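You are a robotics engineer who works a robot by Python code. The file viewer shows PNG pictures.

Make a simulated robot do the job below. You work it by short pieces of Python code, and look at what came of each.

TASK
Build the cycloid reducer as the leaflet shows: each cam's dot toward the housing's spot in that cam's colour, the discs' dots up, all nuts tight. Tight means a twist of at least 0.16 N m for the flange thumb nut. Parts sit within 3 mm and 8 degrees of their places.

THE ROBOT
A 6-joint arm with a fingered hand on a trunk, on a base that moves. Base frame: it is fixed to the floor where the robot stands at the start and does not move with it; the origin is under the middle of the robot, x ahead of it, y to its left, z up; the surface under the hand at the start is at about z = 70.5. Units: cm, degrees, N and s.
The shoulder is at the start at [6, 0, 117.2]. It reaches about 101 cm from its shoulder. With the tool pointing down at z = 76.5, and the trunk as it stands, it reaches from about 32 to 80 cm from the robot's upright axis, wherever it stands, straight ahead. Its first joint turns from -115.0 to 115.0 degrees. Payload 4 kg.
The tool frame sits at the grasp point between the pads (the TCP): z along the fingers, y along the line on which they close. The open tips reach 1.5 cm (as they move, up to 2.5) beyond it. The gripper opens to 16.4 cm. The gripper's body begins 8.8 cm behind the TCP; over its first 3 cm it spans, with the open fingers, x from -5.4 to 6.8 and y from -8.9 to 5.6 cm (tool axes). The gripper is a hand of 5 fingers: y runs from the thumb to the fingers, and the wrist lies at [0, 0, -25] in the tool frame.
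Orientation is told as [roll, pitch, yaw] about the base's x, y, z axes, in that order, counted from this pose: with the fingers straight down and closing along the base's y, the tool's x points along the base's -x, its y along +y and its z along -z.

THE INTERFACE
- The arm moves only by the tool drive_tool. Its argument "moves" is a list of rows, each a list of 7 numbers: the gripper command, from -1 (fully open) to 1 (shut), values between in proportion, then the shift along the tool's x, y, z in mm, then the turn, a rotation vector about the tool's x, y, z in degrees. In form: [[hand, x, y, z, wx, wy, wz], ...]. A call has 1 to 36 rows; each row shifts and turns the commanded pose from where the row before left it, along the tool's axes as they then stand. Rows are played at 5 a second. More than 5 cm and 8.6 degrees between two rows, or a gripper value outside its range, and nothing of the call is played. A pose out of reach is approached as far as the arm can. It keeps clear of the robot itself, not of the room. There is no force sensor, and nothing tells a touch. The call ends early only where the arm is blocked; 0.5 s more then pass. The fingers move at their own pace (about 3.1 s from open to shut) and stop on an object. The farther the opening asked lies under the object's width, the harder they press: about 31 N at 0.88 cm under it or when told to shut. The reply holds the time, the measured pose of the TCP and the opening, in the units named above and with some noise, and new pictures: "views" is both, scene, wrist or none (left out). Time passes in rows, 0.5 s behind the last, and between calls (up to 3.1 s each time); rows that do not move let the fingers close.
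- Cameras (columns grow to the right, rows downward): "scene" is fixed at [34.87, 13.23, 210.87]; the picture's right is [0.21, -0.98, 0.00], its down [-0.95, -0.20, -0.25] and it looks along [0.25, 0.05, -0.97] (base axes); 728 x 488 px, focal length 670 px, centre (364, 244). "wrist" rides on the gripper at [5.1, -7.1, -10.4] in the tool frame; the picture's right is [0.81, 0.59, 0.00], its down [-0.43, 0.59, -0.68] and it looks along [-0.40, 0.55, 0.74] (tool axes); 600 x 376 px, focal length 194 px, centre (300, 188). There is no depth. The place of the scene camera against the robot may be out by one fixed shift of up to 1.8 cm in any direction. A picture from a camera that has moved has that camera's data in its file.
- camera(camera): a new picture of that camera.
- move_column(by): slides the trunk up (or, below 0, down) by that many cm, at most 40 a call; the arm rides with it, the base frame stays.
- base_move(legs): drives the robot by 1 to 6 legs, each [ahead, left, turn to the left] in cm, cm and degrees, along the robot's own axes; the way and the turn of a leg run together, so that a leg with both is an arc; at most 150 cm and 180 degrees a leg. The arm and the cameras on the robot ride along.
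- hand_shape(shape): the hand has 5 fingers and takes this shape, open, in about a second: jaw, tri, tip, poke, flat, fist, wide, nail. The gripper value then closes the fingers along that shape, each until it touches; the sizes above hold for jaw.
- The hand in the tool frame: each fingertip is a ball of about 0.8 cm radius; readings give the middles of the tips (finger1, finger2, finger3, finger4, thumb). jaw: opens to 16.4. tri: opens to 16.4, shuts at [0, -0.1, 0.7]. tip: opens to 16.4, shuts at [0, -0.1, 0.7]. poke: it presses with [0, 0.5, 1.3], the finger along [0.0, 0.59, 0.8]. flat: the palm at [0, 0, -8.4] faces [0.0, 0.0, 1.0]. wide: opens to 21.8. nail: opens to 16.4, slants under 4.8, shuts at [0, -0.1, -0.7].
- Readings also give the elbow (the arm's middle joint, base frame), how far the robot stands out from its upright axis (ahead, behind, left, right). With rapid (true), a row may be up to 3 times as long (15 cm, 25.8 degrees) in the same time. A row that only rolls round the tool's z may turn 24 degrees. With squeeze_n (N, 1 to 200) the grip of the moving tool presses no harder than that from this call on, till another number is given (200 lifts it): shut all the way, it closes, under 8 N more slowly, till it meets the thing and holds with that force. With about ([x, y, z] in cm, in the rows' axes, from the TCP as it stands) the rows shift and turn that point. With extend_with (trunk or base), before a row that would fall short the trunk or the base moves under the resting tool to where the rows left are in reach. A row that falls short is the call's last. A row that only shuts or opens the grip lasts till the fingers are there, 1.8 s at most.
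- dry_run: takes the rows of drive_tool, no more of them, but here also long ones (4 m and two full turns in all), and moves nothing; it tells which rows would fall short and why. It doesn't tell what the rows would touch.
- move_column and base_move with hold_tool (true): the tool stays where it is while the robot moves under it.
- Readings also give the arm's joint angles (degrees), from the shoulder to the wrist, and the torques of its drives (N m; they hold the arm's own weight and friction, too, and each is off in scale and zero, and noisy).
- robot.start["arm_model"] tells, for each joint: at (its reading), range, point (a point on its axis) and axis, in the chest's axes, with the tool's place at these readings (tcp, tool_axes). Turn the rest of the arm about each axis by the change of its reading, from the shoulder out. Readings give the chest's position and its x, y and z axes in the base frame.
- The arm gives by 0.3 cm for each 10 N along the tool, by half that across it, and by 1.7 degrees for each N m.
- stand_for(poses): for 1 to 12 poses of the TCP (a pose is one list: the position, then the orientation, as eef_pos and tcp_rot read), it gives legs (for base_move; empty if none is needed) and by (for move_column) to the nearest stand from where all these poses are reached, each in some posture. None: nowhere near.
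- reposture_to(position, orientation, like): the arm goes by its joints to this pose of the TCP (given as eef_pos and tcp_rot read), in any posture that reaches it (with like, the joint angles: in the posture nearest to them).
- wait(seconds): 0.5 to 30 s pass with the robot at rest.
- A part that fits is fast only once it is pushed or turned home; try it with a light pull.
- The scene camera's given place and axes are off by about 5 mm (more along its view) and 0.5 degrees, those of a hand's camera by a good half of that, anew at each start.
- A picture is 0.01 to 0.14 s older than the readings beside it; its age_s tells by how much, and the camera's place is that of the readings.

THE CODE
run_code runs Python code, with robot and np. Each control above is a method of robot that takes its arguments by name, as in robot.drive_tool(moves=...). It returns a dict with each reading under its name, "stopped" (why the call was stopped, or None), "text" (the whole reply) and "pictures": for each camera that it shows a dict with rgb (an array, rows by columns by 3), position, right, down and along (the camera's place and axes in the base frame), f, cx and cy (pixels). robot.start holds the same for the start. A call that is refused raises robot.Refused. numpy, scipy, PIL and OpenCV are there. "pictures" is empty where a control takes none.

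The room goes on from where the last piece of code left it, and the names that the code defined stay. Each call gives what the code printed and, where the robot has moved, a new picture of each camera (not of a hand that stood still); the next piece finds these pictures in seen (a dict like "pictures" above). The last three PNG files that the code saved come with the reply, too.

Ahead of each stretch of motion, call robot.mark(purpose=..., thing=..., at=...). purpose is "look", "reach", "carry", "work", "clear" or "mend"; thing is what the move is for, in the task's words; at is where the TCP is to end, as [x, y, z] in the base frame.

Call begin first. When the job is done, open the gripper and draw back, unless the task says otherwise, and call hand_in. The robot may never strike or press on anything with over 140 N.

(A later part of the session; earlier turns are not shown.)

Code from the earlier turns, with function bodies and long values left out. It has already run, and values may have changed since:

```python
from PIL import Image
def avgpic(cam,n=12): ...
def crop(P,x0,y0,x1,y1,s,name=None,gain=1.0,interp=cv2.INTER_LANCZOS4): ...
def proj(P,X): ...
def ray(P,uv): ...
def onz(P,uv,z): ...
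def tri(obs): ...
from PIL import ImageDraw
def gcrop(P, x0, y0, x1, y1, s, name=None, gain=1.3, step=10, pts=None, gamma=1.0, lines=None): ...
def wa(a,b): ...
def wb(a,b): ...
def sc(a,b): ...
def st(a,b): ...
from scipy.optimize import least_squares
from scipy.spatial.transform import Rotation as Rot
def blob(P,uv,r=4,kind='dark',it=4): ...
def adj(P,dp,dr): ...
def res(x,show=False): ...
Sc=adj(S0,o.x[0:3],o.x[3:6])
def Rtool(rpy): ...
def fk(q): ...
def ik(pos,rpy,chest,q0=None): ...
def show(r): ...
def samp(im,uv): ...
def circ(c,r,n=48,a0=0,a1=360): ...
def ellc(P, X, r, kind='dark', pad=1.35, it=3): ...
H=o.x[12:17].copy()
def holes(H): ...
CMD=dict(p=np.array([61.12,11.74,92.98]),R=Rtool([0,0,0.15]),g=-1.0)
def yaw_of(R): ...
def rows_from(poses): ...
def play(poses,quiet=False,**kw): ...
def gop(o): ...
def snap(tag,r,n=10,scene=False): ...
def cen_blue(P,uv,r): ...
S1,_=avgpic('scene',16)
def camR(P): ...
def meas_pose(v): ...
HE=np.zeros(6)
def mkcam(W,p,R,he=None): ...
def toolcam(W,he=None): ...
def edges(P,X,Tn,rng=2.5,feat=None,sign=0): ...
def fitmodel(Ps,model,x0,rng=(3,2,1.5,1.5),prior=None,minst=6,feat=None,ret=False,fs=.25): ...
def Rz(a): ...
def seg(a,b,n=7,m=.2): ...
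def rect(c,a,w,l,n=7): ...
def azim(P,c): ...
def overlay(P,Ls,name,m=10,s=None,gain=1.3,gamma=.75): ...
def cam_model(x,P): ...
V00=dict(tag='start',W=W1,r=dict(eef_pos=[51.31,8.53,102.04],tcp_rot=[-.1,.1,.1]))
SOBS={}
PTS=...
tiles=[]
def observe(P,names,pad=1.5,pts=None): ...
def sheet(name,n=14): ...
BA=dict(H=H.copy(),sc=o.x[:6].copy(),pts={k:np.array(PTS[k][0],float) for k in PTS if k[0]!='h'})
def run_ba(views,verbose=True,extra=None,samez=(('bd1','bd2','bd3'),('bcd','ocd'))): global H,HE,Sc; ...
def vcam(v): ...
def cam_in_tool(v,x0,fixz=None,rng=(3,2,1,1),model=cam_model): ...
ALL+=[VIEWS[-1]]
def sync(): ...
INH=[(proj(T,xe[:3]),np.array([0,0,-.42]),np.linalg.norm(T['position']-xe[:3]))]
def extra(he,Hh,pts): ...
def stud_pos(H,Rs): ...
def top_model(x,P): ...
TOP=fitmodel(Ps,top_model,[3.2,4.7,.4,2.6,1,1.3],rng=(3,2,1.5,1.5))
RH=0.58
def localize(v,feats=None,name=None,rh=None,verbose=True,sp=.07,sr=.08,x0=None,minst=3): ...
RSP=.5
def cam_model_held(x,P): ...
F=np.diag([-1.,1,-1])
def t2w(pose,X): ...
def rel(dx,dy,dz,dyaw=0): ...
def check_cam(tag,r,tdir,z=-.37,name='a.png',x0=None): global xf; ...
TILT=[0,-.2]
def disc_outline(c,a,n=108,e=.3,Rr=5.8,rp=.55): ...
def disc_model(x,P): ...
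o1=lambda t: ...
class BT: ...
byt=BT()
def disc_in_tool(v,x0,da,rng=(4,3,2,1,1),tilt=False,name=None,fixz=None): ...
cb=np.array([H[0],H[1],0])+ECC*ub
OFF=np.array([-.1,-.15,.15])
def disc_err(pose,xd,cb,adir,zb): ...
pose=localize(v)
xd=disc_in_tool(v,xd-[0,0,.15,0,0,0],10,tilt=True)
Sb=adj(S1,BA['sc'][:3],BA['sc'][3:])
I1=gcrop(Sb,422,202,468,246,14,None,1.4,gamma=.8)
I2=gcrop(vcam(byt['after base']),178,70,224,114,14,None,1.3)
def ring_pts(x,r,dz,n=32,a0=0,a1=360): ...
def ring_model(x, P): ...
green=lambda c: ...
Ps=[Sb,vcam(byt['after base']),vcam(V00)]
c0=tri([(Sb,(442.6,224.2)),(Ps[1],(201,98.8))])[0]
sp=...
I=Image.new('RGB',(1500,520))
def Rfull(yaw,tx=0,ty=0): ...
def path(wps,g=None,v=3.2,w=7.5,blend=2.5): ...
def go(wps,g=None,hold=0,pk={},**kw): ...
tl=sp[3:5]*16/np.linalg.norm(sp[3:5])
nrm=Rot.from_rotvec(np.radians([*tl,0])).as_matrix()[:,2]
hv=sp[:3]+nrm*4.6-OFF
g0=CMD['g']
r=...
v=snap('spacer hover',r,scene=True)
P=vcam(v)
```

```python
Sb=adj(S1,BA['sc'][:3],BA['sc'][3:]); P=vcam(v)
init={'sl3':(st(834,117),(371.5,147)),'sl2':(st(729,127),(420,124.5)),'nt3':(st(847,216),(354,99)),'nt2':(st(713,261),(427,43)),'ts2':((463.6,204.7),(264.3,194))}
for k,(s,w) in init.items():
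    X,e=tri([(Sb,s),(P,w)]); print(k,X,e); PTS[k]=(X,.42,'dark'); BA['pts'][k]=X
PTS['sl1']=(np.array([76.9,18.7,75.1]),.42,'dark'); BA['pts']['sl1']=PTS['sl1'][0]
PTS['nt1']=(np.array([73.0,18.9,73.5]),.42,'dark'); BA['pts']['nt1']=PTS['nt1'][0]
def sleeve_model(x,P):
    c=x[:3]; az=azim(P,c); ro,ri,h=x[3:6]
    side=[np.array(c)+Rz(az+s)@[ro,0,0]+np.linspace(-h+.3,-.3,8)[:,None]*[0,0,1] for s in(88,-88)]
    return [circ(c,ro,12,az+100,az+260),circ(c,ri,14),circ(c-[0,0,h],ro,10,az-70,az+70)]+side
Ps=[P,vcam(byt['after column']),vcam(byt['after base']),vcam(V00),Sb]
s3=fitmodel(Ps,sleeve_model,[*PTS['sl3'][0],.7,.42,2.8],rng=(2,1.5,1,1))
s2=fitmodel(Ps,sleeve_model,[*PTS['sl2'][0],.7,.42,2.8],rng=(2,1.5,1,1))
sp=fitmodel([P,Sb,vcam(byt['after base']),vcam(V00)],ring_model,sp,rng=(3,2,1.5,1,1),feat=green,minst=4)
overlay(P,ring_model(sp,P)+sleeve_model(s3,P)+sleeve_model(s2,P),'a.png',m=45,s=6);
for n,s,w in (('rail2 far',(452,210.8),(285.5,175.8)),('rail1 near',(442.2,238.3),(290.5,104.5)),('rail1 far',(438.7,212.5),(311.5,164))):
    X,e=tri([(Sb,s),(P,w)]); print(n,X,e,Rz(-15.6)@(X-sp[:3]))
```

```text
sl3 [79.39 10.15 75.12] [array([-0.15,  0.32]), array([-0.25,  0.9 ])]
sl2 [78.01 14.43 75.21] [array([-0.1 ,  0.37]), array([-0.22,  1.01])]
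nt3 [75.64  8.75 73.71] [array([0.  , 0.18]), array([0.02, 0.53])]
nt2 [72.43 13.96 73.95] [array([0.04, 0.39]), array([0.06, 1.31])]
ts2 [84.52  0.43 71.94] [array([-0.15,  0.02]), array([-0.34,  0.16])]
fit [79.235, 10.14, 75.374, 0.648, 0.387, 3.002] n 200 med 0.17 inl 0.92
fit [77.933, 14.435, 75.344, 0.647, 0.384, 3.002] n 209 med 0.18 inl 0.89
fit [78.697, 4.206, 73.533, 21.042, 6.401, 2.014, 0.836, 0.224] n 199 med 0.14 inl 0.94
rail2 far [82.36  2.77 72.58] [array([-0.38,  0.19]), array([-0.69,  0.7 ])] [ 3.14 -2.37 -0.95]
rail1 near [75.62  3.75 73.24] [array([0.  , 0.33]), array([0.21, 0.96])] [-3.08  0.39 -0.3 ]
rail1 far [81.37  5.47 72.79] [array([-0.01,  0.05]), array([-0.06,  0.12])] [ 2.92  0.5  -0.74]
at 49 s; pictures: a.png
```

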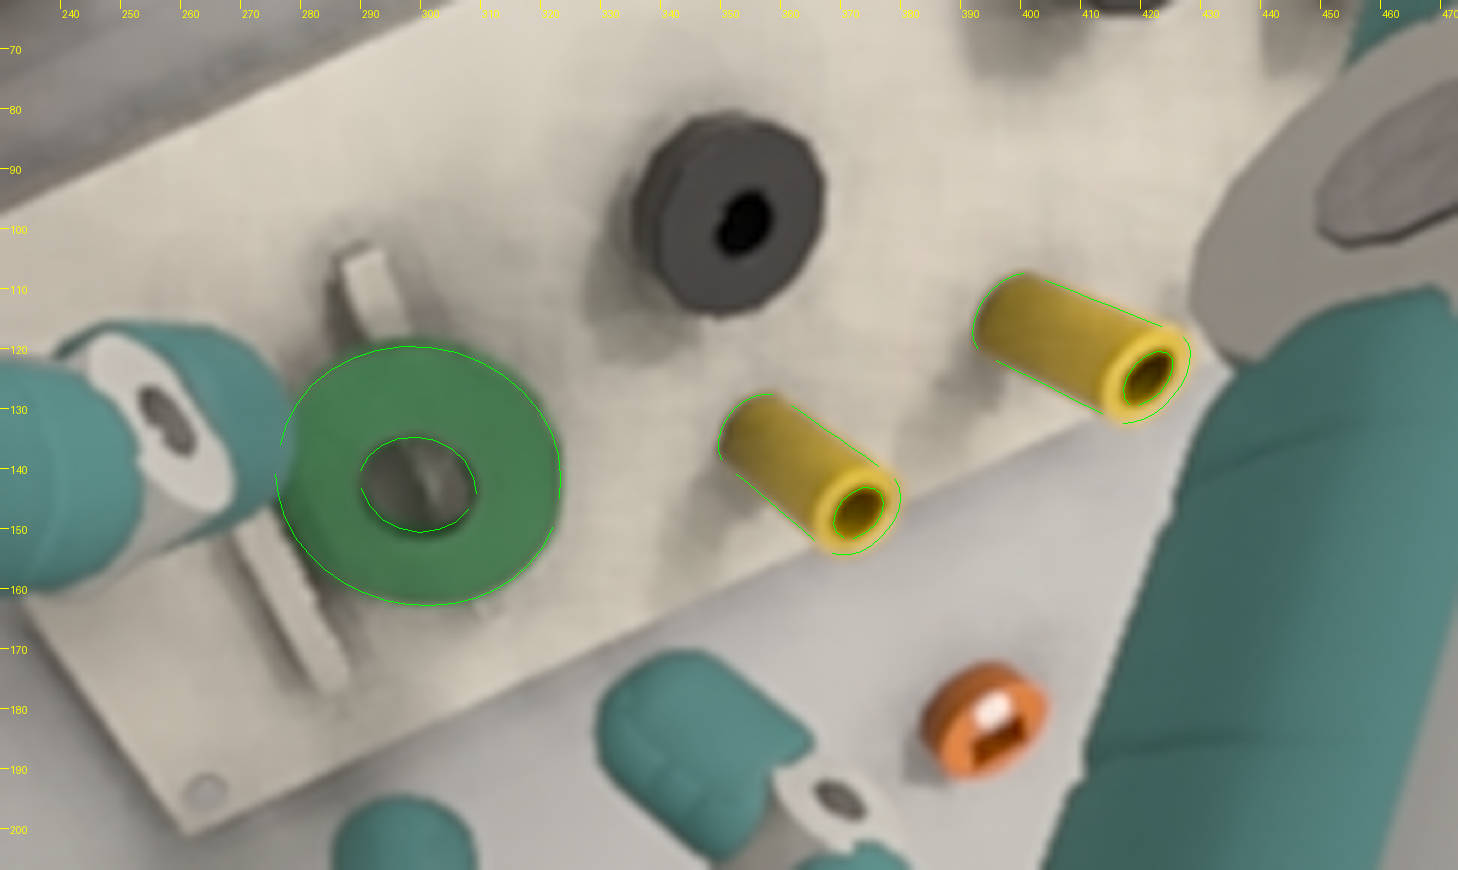

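```python
PTS['sl3']=(s3[:3],.39,'dark');PTS['sl2']=(s2[:3],.39,'dark');PTS['sl1']=(2*s2[:3]-s3[:3],.39,'dark')
for k in('sl1','sl2','sl3'): BA['pts'][k]=PTS[k][0].copy()
def observe2(P,names,pad=1.45):
    out={}
    for k in names:
        X,r,kind=PTS[k]; u,rr,con,Xn=ellc(P,X,r,kind,pad=pad,it=8); out[k]=u
        x0,y0=int(u[0])-12,int(u[1])-12
        if x0>=0 and y0>=0 and x0<P['rgbf'].shape[1]-24:
            I=gcrop(P,x0,y0,x0+24,y0+24,4,pts=[u],step=1000,gamma=.7); ImageDraw.Draw(I).text((2,2),k,fill=(255,255,0)); tiles.append(I)
    return out
v['obs']=observe2(P,['sl2','sl3','nt3','nt2','ocd'])
byt['after column']['obs'].update(observe2(vcam(byt['after column']),['sl1','sl2','sl3','nt3']))
byt['after base']['obs'].update(observe2(vcam(byt['after base']),['sl1','sl2','sl3','nt3']))
SOBS.update(observe2(Sb,['sl1','sl2','sl3','nt3']))
sheet('a.png')
run_ba(ALL,extra=extra,samez=(('bd1','bd2','bd3'),('bcd','ocd'),('sl1','sl2','sl3'),('nt2','nt3'))); sync()
Sb=Sc; P=vcam(v)
sp=fitmodel([P,Sb,vcam(byt['after base']),vcam(V00)],ring_model,sp,rng=(2,1.5,1,1),feat=green,minst=4)
```

```text
scene rms 0.057
start rms 0.06 d [-0.01  0.02 -0.03 -0.01  0.01  0.01] vs cmd 
after base rms 0.08 d [ 0.02 -0.03 -0.02 -0.01 -0.01 -0.01] vs cmd 
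after column rms 0.05 d [-0.01 -0.11  0.07 -0.03  0.02 -0.01] vs cmd 
to bcam 1 rms 0.04 d [-0.02  0.08 -0.03  0.02 -0.    0.03] vs cmd [-0.09 -0.22  0.12]
bcam hover rms 0.02 d [-0.06  0.    0.05  0.01  0.01  0.03] vs cmd [-0.17 -0.24  0.02]
bcam low rms 0.0 d [ 0.02  0.01  0.    0.   -0.    0.  ] vs cmd [-0.23 -0.23  0.08]
bcam lifted rms 0.01 d [ 0. -0.  0.  0.  0.  0.] vs cmd [-0.05 -0.19  0.14]
bcam over rms 0.09 d [-0.02  0.05 -0.02  0.02  0.03 -0.01] vs cmd [-0.08 -0.09  0.1 ]
bdisc hover rms 0.03 d [ 0.06 -0.03 -0.01 -0.   -0.01 -0.  ] vs cmd [-0.11 -0.14  0.  ]
spacer hover rms 0.02 d [ 0.01 -0.01 -0.    0.   -0.   -0.01] vs cmd [-0.15 -0.26  0.07]
HE [-0.09  0.38  0.24 -0.03  0.15 -0.47] sd [0.06 0.06 0.11 0.09 0.09 0.12]
scene [ 0.18 -0.29  0.41 -0.14 -0.15 -0.43]
H [54.203, 13.931, 73.677, 5.792, 107.212] sd [0.04 0.05 0.13 0.01 0.12]
ospot [52.08 20.76 73.67] [0.04 0.05 0.14]
bspot [56.31  7.11 73.66] [0.04 0.05 0.16]
bd1 [47.41 32.2  73.89] [0.05 0.06 0.13]
bd2 [43.26 36.79 73.9 ] [0.06 0.06 0.13]
bd3 [41.37 30.92 73.89] [0.05 0.06 0.13]
bcd [52.7  45.13 71.7 ] [0.07 0.09 0.15]
ocd [86.86 17.19 71.7 ] [0.09 0.11 0.15]
od1 [58.91 -4.96 73.89] [0.09 0.07 0.3 ]
sl1 [76.68 18.79 75.23] [0.06 0.09 0.15]
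sl2 [77.99 14.53 75.23] [0.06 0.09 0.14]
sl3 [79.31 10.2  75.23] [0.07 0.08 0.15]
nt3 [75.67  8.76 73.69] [0.07 0.08 0.15]
fit [78.736, 4.234, 73.429, 21.51, 5.776, 2.022, 0.818, 0.233] n 201 med 0.12 inl 0.93
at 49 s; pictures: a.png
```

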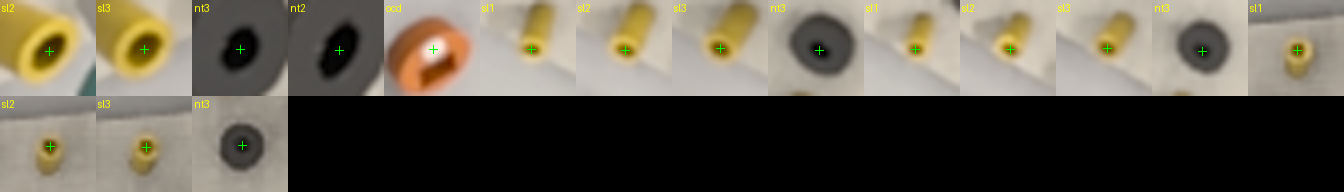

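```python
nr=Rot.from_rotvec(np.radians([*sp[3:5],0])).as_matrix()[:,2]; mid=sp[:3]-nr*.12
tl=sp[3:5]*14.5/np.linalg.norm(sp[3:5]); Rt=Rot.from_rotvec(np.radians([*tl,0])).as_matrix(); nrm=Rt[:,2]
down=Rt@Rz(15-90)@[1,0,0]
tcp=mid+nrm*.80+down*.12; off=v['pose'][0]-v['cp']; c=tcp-off; print(tcp,off)
r=go([(*(c+nrm*1.6),-57,*tl),(*c,-57,*tl)],hold=1,pk=dict(v=1.0,blend=.8)); print(r['fingertips'])
v=snap('spacer low',r); P=vcam(v); print(meas_pose(v)[0]-tcp)
RG=sp[5:].copy()
def ring_in_tool(v,x0,rng=(4,3,2,1,1),name=None,prior=None):
    T=toolcam(v['W']); m=lambda x,P: ring_model(np.r_[x,RG],P)
    x=fitmodel(T,m,x0,rng=rng,feat=green,minst=5,prior=prior)
    if name: overlay(T,m(x,T),name,m=35)
    return x
p,R=meas_pose(v); Q=(R@F); nt=Q.T@nr
xs0=np.r_[Q.T@(sp[:3]-p),np.degrees([-np.arcsin(nt[1]),np.arcsin(nt[0])])]; print(xs0)
xs=ring_in_tool(v,xs0,name='a.png',prior=lambda x:np.r_[(x[3:]-xs0[3:])*.5,(x[2]-xs0[2])*5])
```

```text
[78.81  3.97 74.06] [-0.15 -0.26  0.07]
t 51.1 cmd [78.96  4.23 73.99] [  4.56  13.78 -56.45] err [-0.2  -0.27  0.04] rot [4.2, 13.9, -56.3] open 4.84 tq [0.87, -28.06, 0.34, -6.78, 0.26, 0.13, 0.15] chz 108.23
[[11.37, -3.69, -1.09], [1.96, 2.64, 0.64], [-1.86, 2.7, 0.69], [-11.31, -3.58, -1.16], [-0.01, -3.29, 0.72]]
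[-0.   -0.02 -0.02]
[-0.12  0.05 -0.67  2.84  7.23]
fit [-0.204, -0.149, -0.359, 2.309, 7.508] n 51 med 0.15 inl 0.86
at 51 s; pictures: scene, wrist, a.png
```

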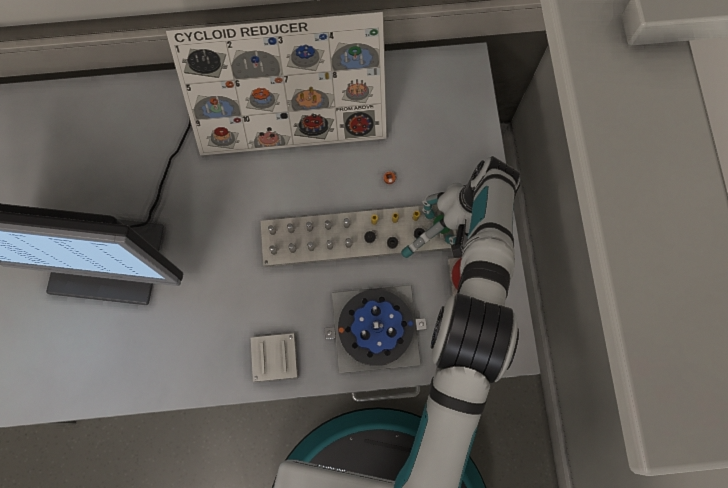

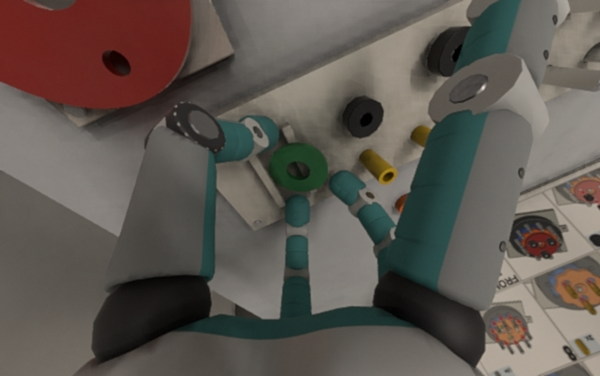

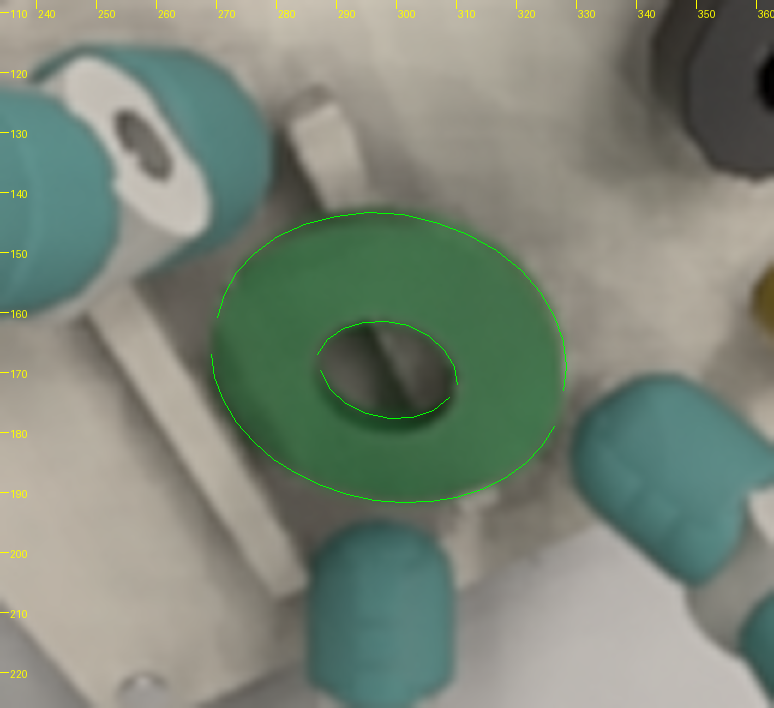

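```python
v['obs']=observe2(vcam(v),['sl3','nt3'],pad=1.4); ALL.append(v); tiles.clear()
run_ba(ALL,verbose=False,extra=extra,samez=(('bd1','bd2','bd3'),('bcd','ocd'),('sl1','sl2','sl3'),('nt2','nt3'))); sync()
P=vcam(v)
sp=fitmodel([P,P,vcam(byt['spacer hover']),vcam(byt['spacer hover']),Sc,vcam(byt['after base'])],ring_model,sp,rng=(2,1.5,1,1),feat=green,minst=4); RG=sp[5:].copy()
p,R=v['pose']; Q=R@F; print('ring top centre in hand',Q.T@(sp[:3]-p), p-v['cp'])
overlay(P,ring_model(sp,P)+[ring_pts(sp,sp[6],0)],'a.png',m=20);
```

```text
scene rms 0.057
HE [-0.07  0.37  0.23 -0.03  0.14 -0.43] sd [0.05 0.05 0.1  0.09 0.09 0.11]
scene [ 0.18 -0.27  0.4  -0.15 -0.15 -0.46]
H [54.196, 13.918, 73.696, 5.791, 107.182] sd [0.03 0.05 0.13 0.01 0.11]
fit [78.717, 4.192, 73.481, 20.844, 6.531, 2.042, 0.836, 0.305] n 300 med 0.15 inl 0.88
ring top centre in hand [-0.09 -0.01 -0.59] [-0.15 -0.25  0.04]
at 51 s; pictures: a.png
```

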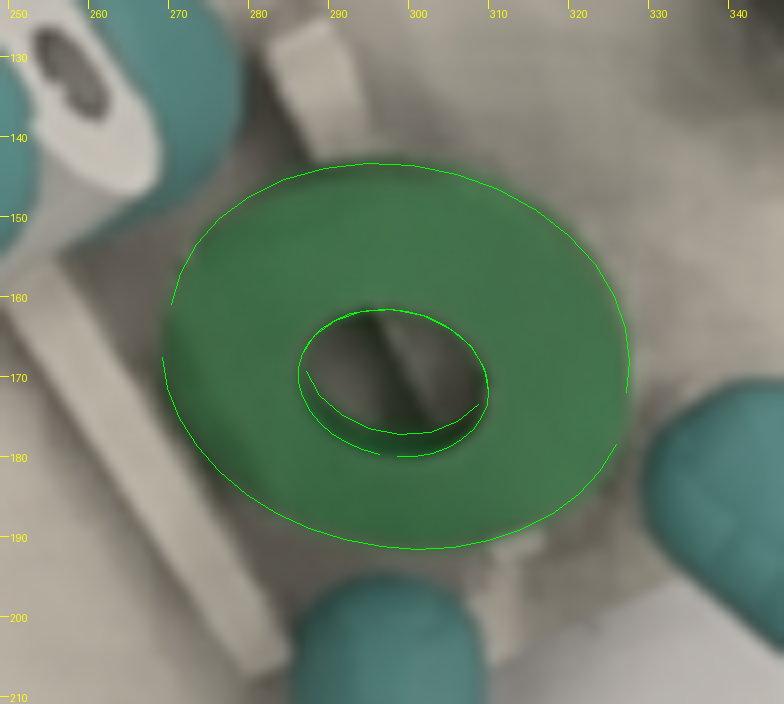

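```python
r=go([rel(0,0,0)],g=gop(2.8),hold=1,squeeze_n=6); print(r['fingertips'])
v=snap('spacer grip',r)
xs=ring_in_tool(v,[-.09,0,-.59,2.8,7.2],name='a.png')
```

```text
t 52.6 cmd [78.96  4.23 73.99] [  4.56  13.78 -56.45] err [-0.19 -0.29  0.08] rot [4.1, 13.9, -56.4] open 3.62 tq [1.27, -27.62, 0.03, -7.31, 0.27, 0.27, 0.17] chz 108.23
[[10.11, -3.26, -0.11], [1.65, 2.14, 0.67], [-1.54, 2.02, 0.73], [-10.05, -3.31, -0.01], [-0.01, -2.57, 0.63]]
fit [-0.135, -0.16, -0.452, 3.119, 8.109] n 43 med 0.12 inl 0.88
at 53 s; pictures: scene, wrist, a.png
```

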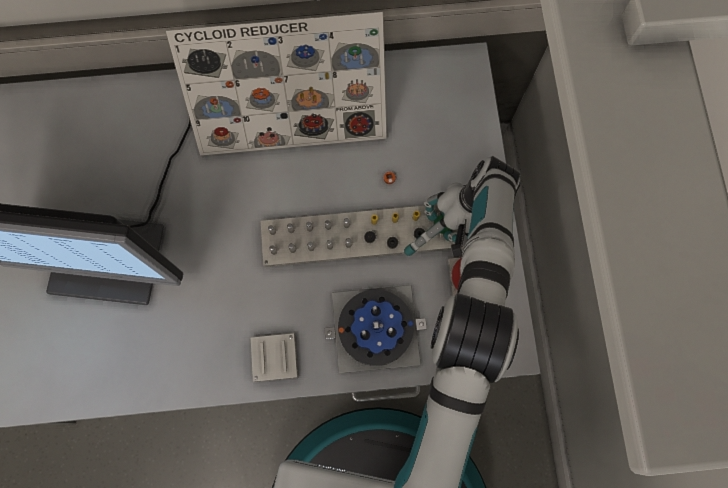

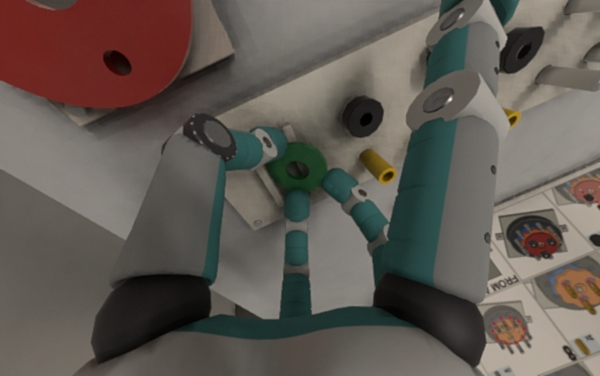

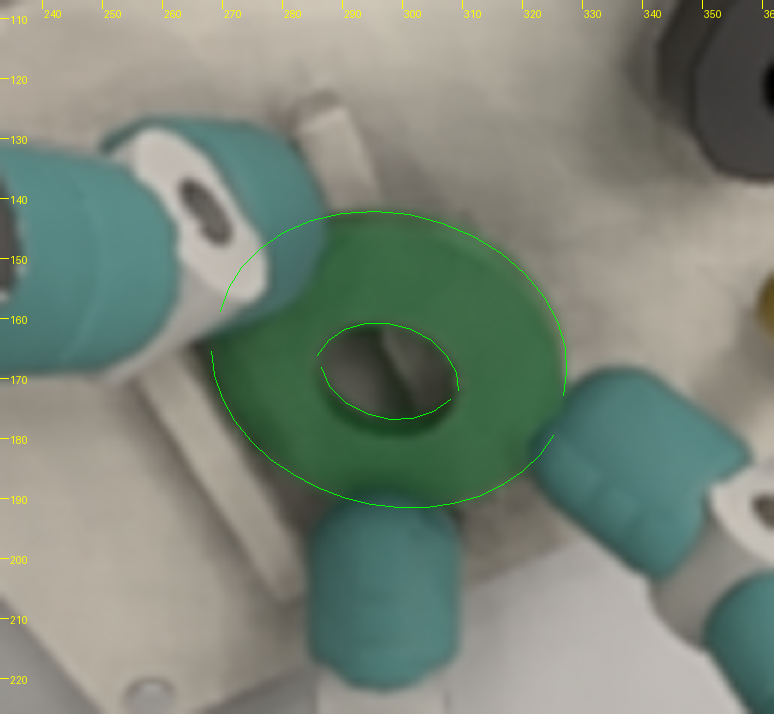

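```python
robot.mark(purpose='carry',thing='green spacer',at=[H[0],H[1],76.1])
psi=-80; tt=-(Rz(psi)@[3.0,7.7,0])[:2]
Q=Rfull(psi,*tt)@F; OFF=np.array([-.1,-.2,.1])
t=np.array([H[0],H[1],80.0])-Q@[-.1,-.05,-.55]-OFF
r=go([(*(CMD['p']+nrm*3),-57,*tl),(75,5,81.5,-60,*(tl*.7)),(t[0],t[1],82,psi,*tt),(*t,psi,*tt)],hold=1,pk=dict(v=2.6,blend=1.8)); print(r['fingertips'])
v=snap('spacer over',r)
HF=[(X,RH) for X in holes(H)]+[(BA['pts']['ospot'],RSP),(BA['pts']['bspot'],RSP)]
pose=localize(v,name='b.png')
xs=ring_in_tool(v,[-.1,-.1,-.5,3,8],name='a.png')
def ring_err(pose,xs):
    Q=pose[1]@F; n=Q@Rot.from_rotvec(np.radians([*xs[3:5],0])).as_matrix()[:,2]; X=t2w(pose,xs[:3])-n*.3
    print('ring bottom - shaft top',X-[H[0],H[1],H[2]+TOP[3]],'normal deg',np.degrees(n[:2])); return X-[H[0],H[1],H[2]+TOP[3]]
e=ring_err(pose,xs)
```

```text
t 56.0 cmd [54.38 14.11 80.46] [ -3.02  -7.7  -79.8 ] err [-0.28 -0.3   0.18] rot [-3.5, -8.0, -79.6] open 2.83 tq [1.84, -17.71, 0.12, -5.26, -0.05, 0.05, 0.07] chz 108.08
[[11.27, -3.6, -1.12], [1.31, 1.84, 0.72], [-1.3, 1.9, 0.76], [-11.22, -3.77, -1.13], [0.0, -2.13, 0.54]]
loc spacer over d [ 0.02 -0.03 -0.05 -0.   -0.01  0.01  0.03] used [ 0  1  2  7  8  9 10] pos [54.2  13.82 80.54] rot [ -3.47  -8.02 -79.62] off [-0.18 -0.29  0.08]
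fit [0.85, 0.264, -1.867, 14.785, 15.983] n 11 med 0.14 inl 0.82
ring bottom - shaft top [ 0.4  -1.11  2.15] normal deg [-9.58 -9.81]
at 56 s; pictures: scene, wrist, b.png, a.png
```

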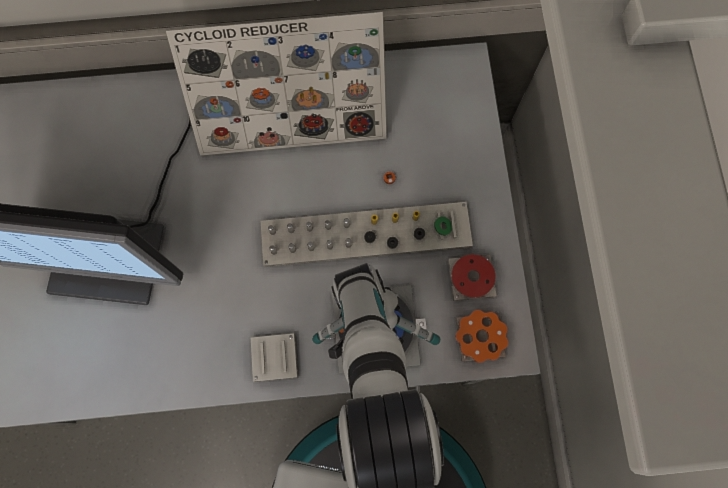

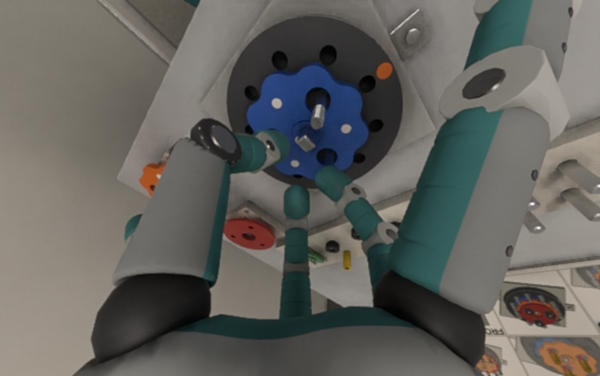

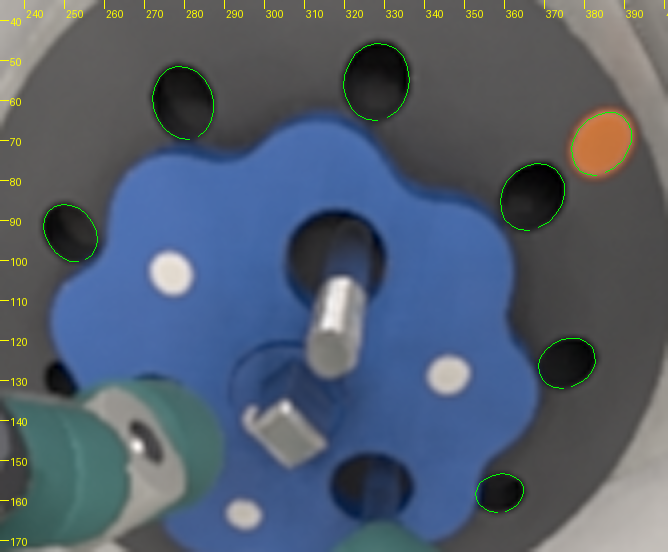

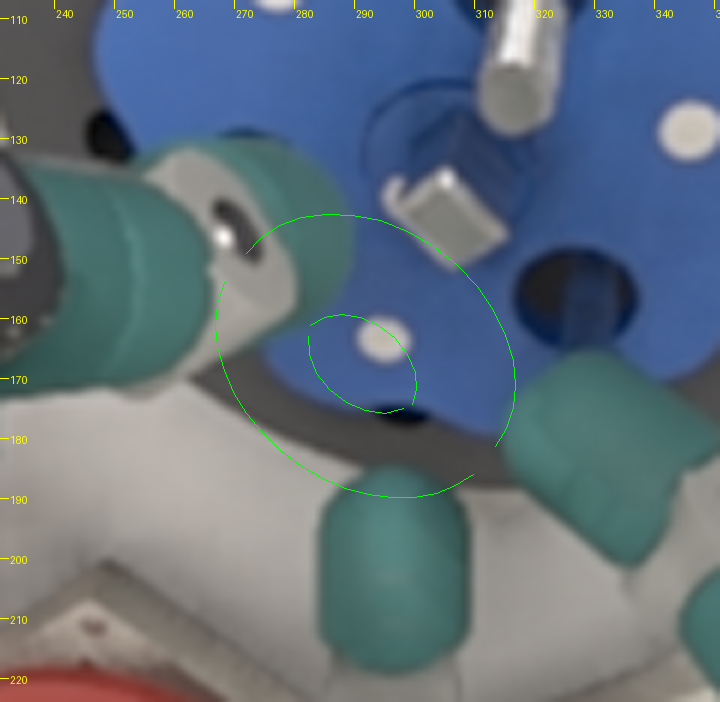

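```python
S2,_=avgpic('scene',12); Sb=adj(S2,BA['sc'][:3],BA['sc'][3:]); P=vcam(v)
sp_old=sp.copy()
x=fitmodel([Sb,P],lambda x,P:ring_model(np.r_[x,RG],P),sp[:5],rng=(2,1.5,1,1),feat=green,minst=4); print(x-sp[:5])
I=Image.new('RGB',(1400,660))
I.paste(gcrop(Sb,422,202,468,246,14,None,1.4,gamma=.8,lines=[proj(Sb,l) for l in ring_model(np.r_[x,RG],Sb)]),(0,0)); I.paste(gcrop(P,295,238,341,282,14,None,1.4,gamma=.8),(660,0)); I.save('a.png')
I=Image.new('RGB',(1500,760))
I.paste(gcrop(byt['spacer low']['W'],245,115,340,215,7,None,1.7,gamma=.8),(0,0)); I.paste(gcrop(byt['spacer grip']['W'],245,115,340,215,7,None,1.7,gamma=.8),(700,0)); I.save('b.png')
```

```text
fit [78.45, 3.959, 73.359, 18.158, 5.328] n 79 med 0.17 inl 0.94
[-0.27 -0.23 -0.12 -2.69 -1.2 ]
at 56 s; pictures: a.png, b.png
```

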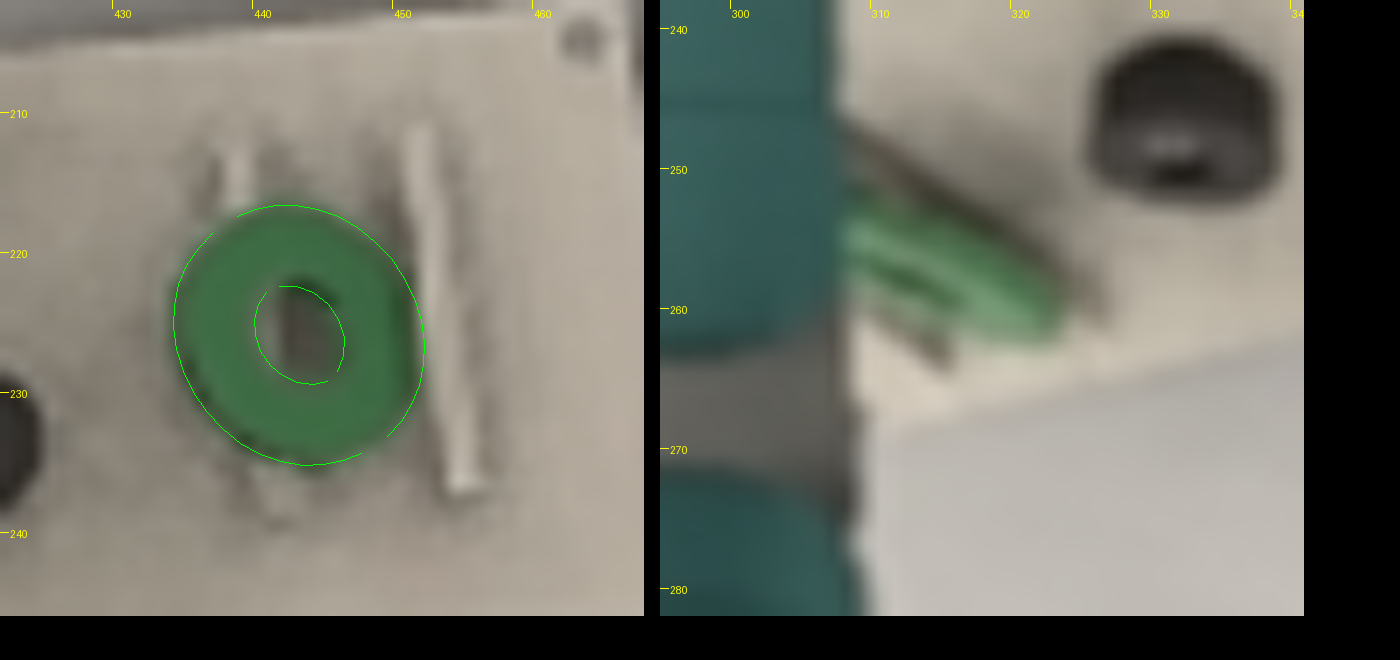

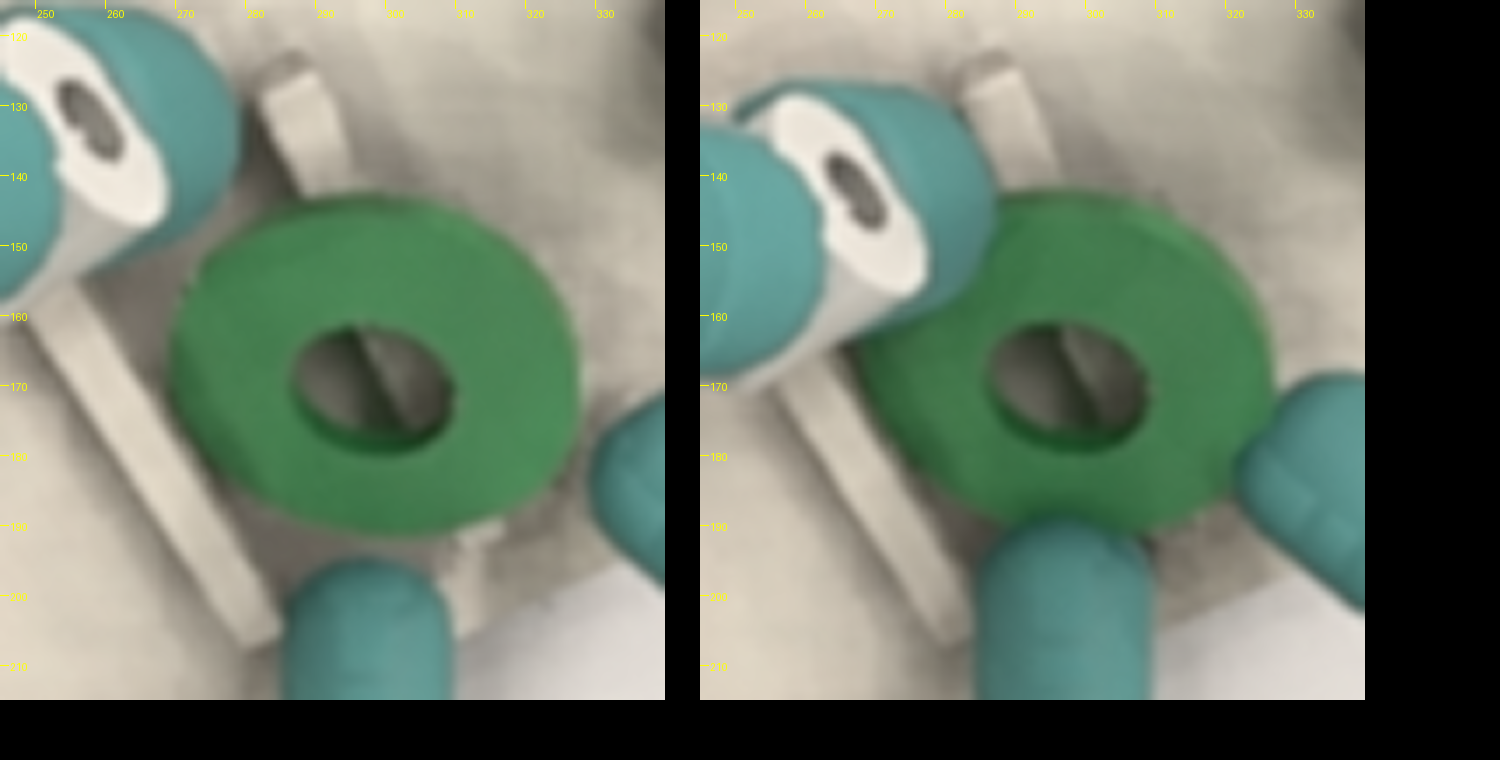

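```python
def ell_sil(c,A,camp,n=60):
    # silhouette of the ellipsoid c + A*unit sphere
    q=np.linalg.solve(A,camp-c); d=np.linalg.norm(q); w=q/d; a=np.cross(w,[0,0,1]); a/=np.linalg.norm(a); b=np.cross(w,a)
    t=np.linspace(0,2*np.pi,n,endpoint=False)[:,None]; U=w/d+np.sqrt(1-1/d**2)*(a*np.cos(t)+b*np.sin(t))
    return c+U@A.T,U
V00['r']['fingertips']=robot.start['fingertips']
cases=[(V00,[0,2,4]),(byt['bcam hover'],[1,2,4]),(byt['bdisc hover'],[1,2,4]),(byt['spacer low'],[1,2,4])]
ANG={0:198,1:126,2:54,3:-18,4:270}
def tip_curves(v,fs,he,rho,b,dz,dr):
    T=toolcam(v['W'],he); ft=np.array(v['r']['fingertips'])@F; out=[]
    for k in fs:
        Rr=Rz(ANG[k]); rad=np.hypot(*ft[k][:2]); c=Rr@[rad+dr,0,-.7+dz]
        X,U=ell_sil(c,Rr@np.diag([rho,b,rho]),T['position'],48)
        T0=toolcam(v['W'],HE); _,U0=ell_sil(Rr@[rad,0,-.7],Rr@np.diag([.8,1,.8]),T0['position'],48)
        sc_=-U0[:,2]; k0=sc_.argmax(); idx=(k0+np.arange(-8,9))%48
        out.append(X[idx])
    return T,out
x=np.r_[HE[:3],.8,1.0,0,0]
for rg in (4,3,2,1.5,1.5):
    ob=[]
    for vv,fs in cases:
        T,Ls=tip_curves(vv,fs,np.r_[x[:3],HE[3:]],*x[3:]); u,n,s=edges(T,np.concatenate(Ls),np.concatenate([np.gradient(L,axis=0) for L in Ls]),rg); ob.append((u,n,s>6))
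    def f(x):
        r=[]
        for (vv,fs),(u,n,ok) in zip(cases,ob):
            T,Ls=tip_curves(vv,fs,np.r_[x[:3],HE[3:]],*x[3:]); r.append(((proj(T,np.concatenate(Ls))-u)*n).sum(1)[ok])
        return np.concatenate(r+[x[5:]*100])
    x=least_squares(f,x,loss='soft_l1',f_scale=.5).x
print(x,np.median(abs(f(x))),HE)
I=Image.new('RGB',(1500,1000))
for i,(vv,fs) in enumerate(cases):
    T,Ls=tip_curves(vv,fs,np.r_[x[:3],HE[3:]],*x[3:])
    for j,L in enumerate(Ls):
        uv=proj(T,L); c=uv.mean(0); x0,y0=max(int(c[0])-35,0),max(int(c[1])-35,0); I.paste(gcrop(T,x0,y0,x0+70,y0+66,5,None,1.4,lines=[uv],gamma=.8),(370*i,333*j))
I.save('a.png')
```

```text
[-0.18  0.53  0.66  0.84  0.98  0.    0.  ] 0.33498504444573873 [-0.07  0.37  0.23 -0.03  0.14 -0.43]
at 56 s; pictures: a.png
```

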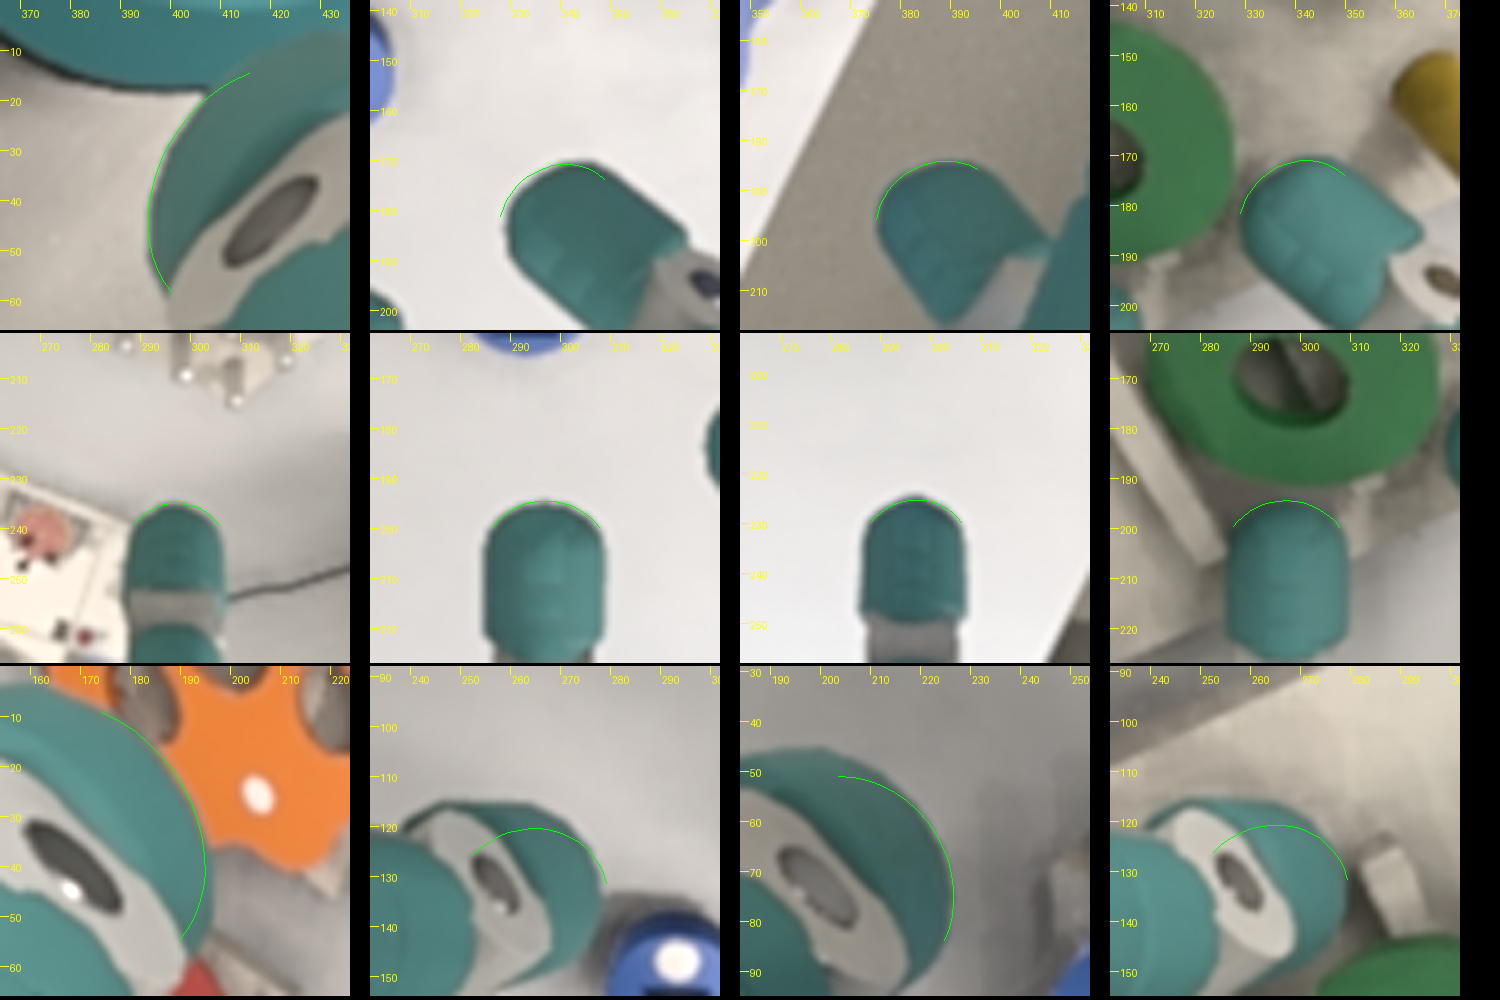

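```python
def extra(he,Hh,pts):
    T=toolcam(V00['W'],he); r=[]
    for uv,X,dist in INH:
        d=ray(T,uv); Y=T['position']+d*((X-T['position'])[:2]@d[:2])/(d[:2]@d[:2]); r+=list((Y-X)[:2]/.03)
    r.append((he[2]-HEZ)/HEZ_S); return r
HEZ,HEZ_S=.5,.12
SZ=(('bd1','bd2','bd3'),('bcd','ocd'),('sl1','sl2','sl3'),('nt2','nt3'))
run_ba(ALL,verbose=False,extra=extra,samez=SZ); sync(); print(BA['pts']['bcd'],BA['pts']['sl1'])
Sb=adj(S2,BA['sc'][:3],BA['sc'][3:]); v=byt['spacer over']; localize(v)
x=fitmodel([Sb,vcam(v)],lambda x,P:ring_model(np.r_[x,RG],P),[78.45,3.96,73.15,18.2,5.3],rng=(2,1.5,1,1),feat=green,minst=4); sp=np.r_[x,RG]
robot.mark(purpose='mend',thing='green spacer (slipped from the tips)',at=[78.5,3.8,73.5])
tl=Rz(15.6)[:2,0]*16; Rt=Rot.from_rotvec(np.radians([*tl,0])).as_matrix(); nrm=Rt[:,2]; down=Rt@Rz(15.6-90)@[1,0,0]
off=np.array([-.15,-.25,.05]); c=sp[:3]+nrm*.55-off
r=go([rel(1,-.5,2),(*(c+nrm*7.5-[2,0,0]),-58,*(tl*.9)),(*(c+nrm*2.4),-56.4,*tl)],g=gop(5.0),hold=1,pk=dict(v=3,blend=2))
v=snap('spacer hover2',r); v['obs']=observe2(vcam(v),['sl3','nt3'],pad=1.4); ALL.append(v); tiles.clear()
run_ba(ALL,verbose=False,extra=extra,samez=SZ); sync(); P=vcam(v); Sb=adj(S2,BA['sc'][:3],BA['sc'][3:])
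x=fitmodel([P,P,Sb,vcam(byt['spacer over'])],lambda x,P:ring_model(np.r_[x,RG],P),sp[:5],rng=(3,2,1.5,1,1),feat=green,minst=4); sp=np.r_[x,RG]
overlay(P,ring_model(sp,P),'a.png',m=30); print(v['pose'][0]-v['cp'])
```

```text
scene rms 0.058
HE [-0.09  0.4   0.42 -0.03  0.14 -0.49] sd [0.05 0.05 0.13 0.09 0.08 0.11]
scene [ 0.18 -0.24  0.21 -0.16 -0.15 -0.41]
H [54.201, 13.946, 73.511, 5.79, 107.233] sd [0.03 0.04 0.14 0.01 0.11]
[52.69 45.14 71.55] [76.66 18.81 75.07]
loc spacer over d [-0.    0.04 -0.05  0.01 -0.01  0.01  0.03] used [ 0  1  2  7  8  9 10] pos [54.18 13.88 80.54] rot [ -3.47  -8.01 -79.62] off [-0.2  -0.23  0.08]
fit [78.466, 4.007, 73.166, 18.143, 5.37] n 79 med 0.16 inl 0.94
t 59.1 cmd [78.83  3.47 75.95] [  5.06  15.2  -55.72] err [-0.28 -0.33  0.06] rot [4.7, 15.2, -56.1] open 4.94 tq [1.54, -27.94, -0.16, -7.72, 0.31, 0.09, 0.09] chz 108.03
scene rms 0.058
HE [-0.09  0.39  0.42 -0.03  0.12 -0.5 ] sd [0.05 0.05 0.13 0.09 0.08 0.1 ]
scene [ 0.12 -0.25  0.22 -0.16 -0.18 -0.4 ]
H [54.214, 13.941, 73.513, 5.791, 107.25] sd [0.03 0.04 0.14 0.01 0.11]
fit [78.483, 4.036, 73.163, 19.655, 4.651] n 177 med 0.18 inl 0.88
[-0.29 -0.37 -0.01]
at 59 s; pictures: scene, wrist, a.png
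```

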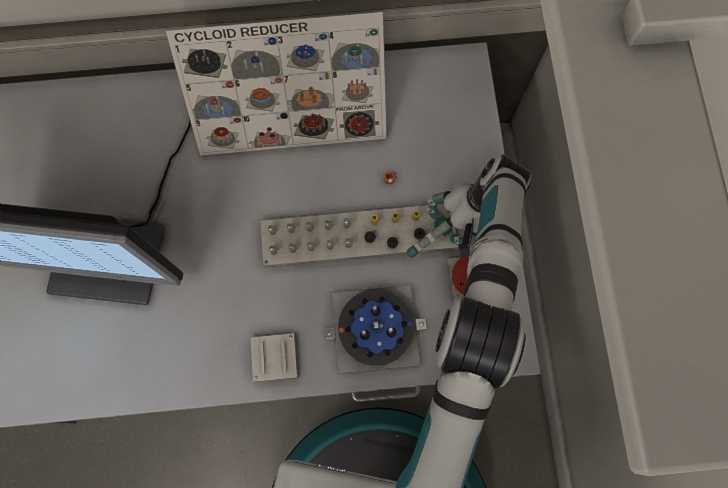

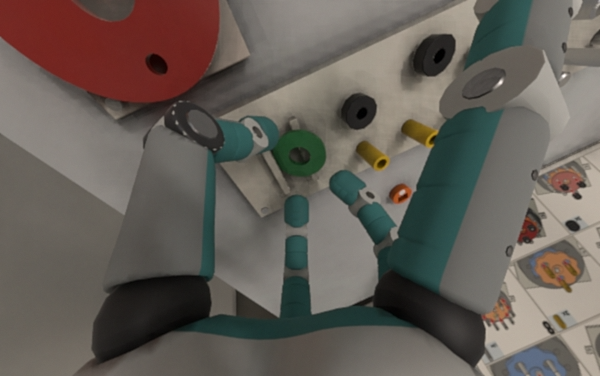

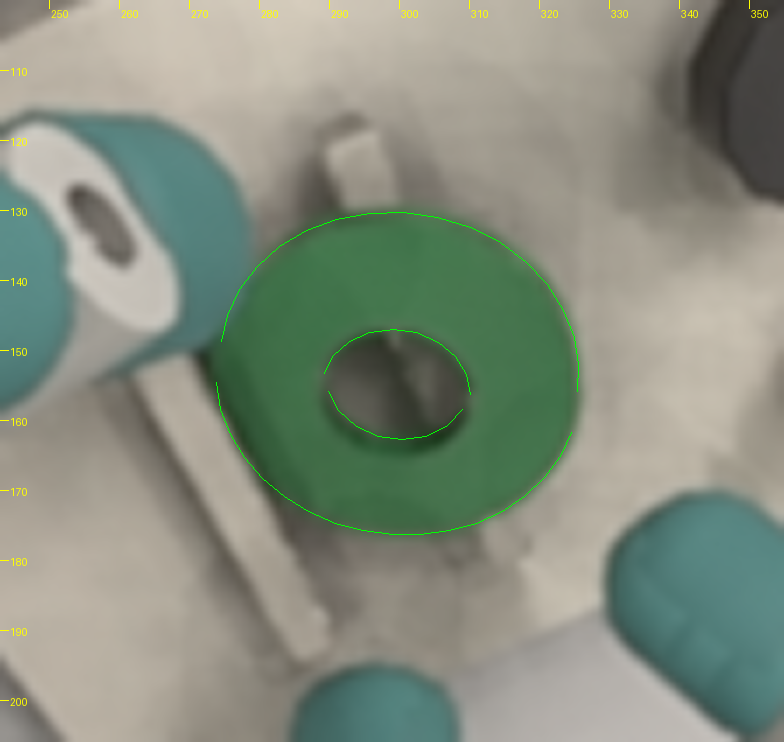

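```python
nr=Rot.from_rotvec(np.radians([*sp[3:5],0])).as_matrix()[:,2]; mid=sp[:3]-nr*.15
bc=np.r_[mid[:2]-down[:2]*.04,73.15]; tcp=bc+nrm*.7; off=v['pose'][0]-v['cp']; off[2]=.03; c=tcp-off-[0,0,.25]; print(tcp,c)
r=go([(*c,-56.4,*tl)],hold=1,pk=dict(v=.7)); print(r['fingertips'])
v=snap('spacer touch',r); v['obs']=observe2(vcam(v),['sl3','nt3'],pad=1.4); tiles.clear()
NT=[(BA['pts']['nt3'],.4),(BA['pts']['sl3'],.39)]
p,R=meas_pose(v); print('off',p-v['cp'])
Q=R@F; nt=Q.T@nr; xs0=np.r_[Q.T@(sp[:3]-p),np.degrees([-np.arcsin(nt[1]),np.arcsin(nt[0])])]; print(xs0)
xs=ring_in_tool(v,xs0,name='a.png',prior=lambda x:np.r_[(x[3:]-xs0[3:])*.5,(x[2]-xs0[2])*30])
```

```text
[78.51  3.94 73.82] [78.8   4.31 73.54]
t 60.7 cmd [78.8   4.31 73.54] [  5.06  15.2  -55.72] err [-0.17 -0.44  0.35] rot [4.7, 15.0, -56.1] open 5.02 tq [-0.52, -21.75, -0.45, -5.49, 0.34, -0.21, 0.1] chz 108.15
[[11.27, -3.6, -1.12], [1.91, 2.63, 0.69], [-1.89, 2.46, 0.45], [-11.22, -3.77, -1.13], [-0.02, -3.36, 0.64]]
off [-0.08 -0.43  0.34]
[-0.06 -0.17 -0.75  2.32  3.96]
fit [-0.019, -0.185, -0.751, 2.404, 4.436] n 53 med 0.18 inl 0.72
at 61 s; pictures: scene, wrist, a.png
```

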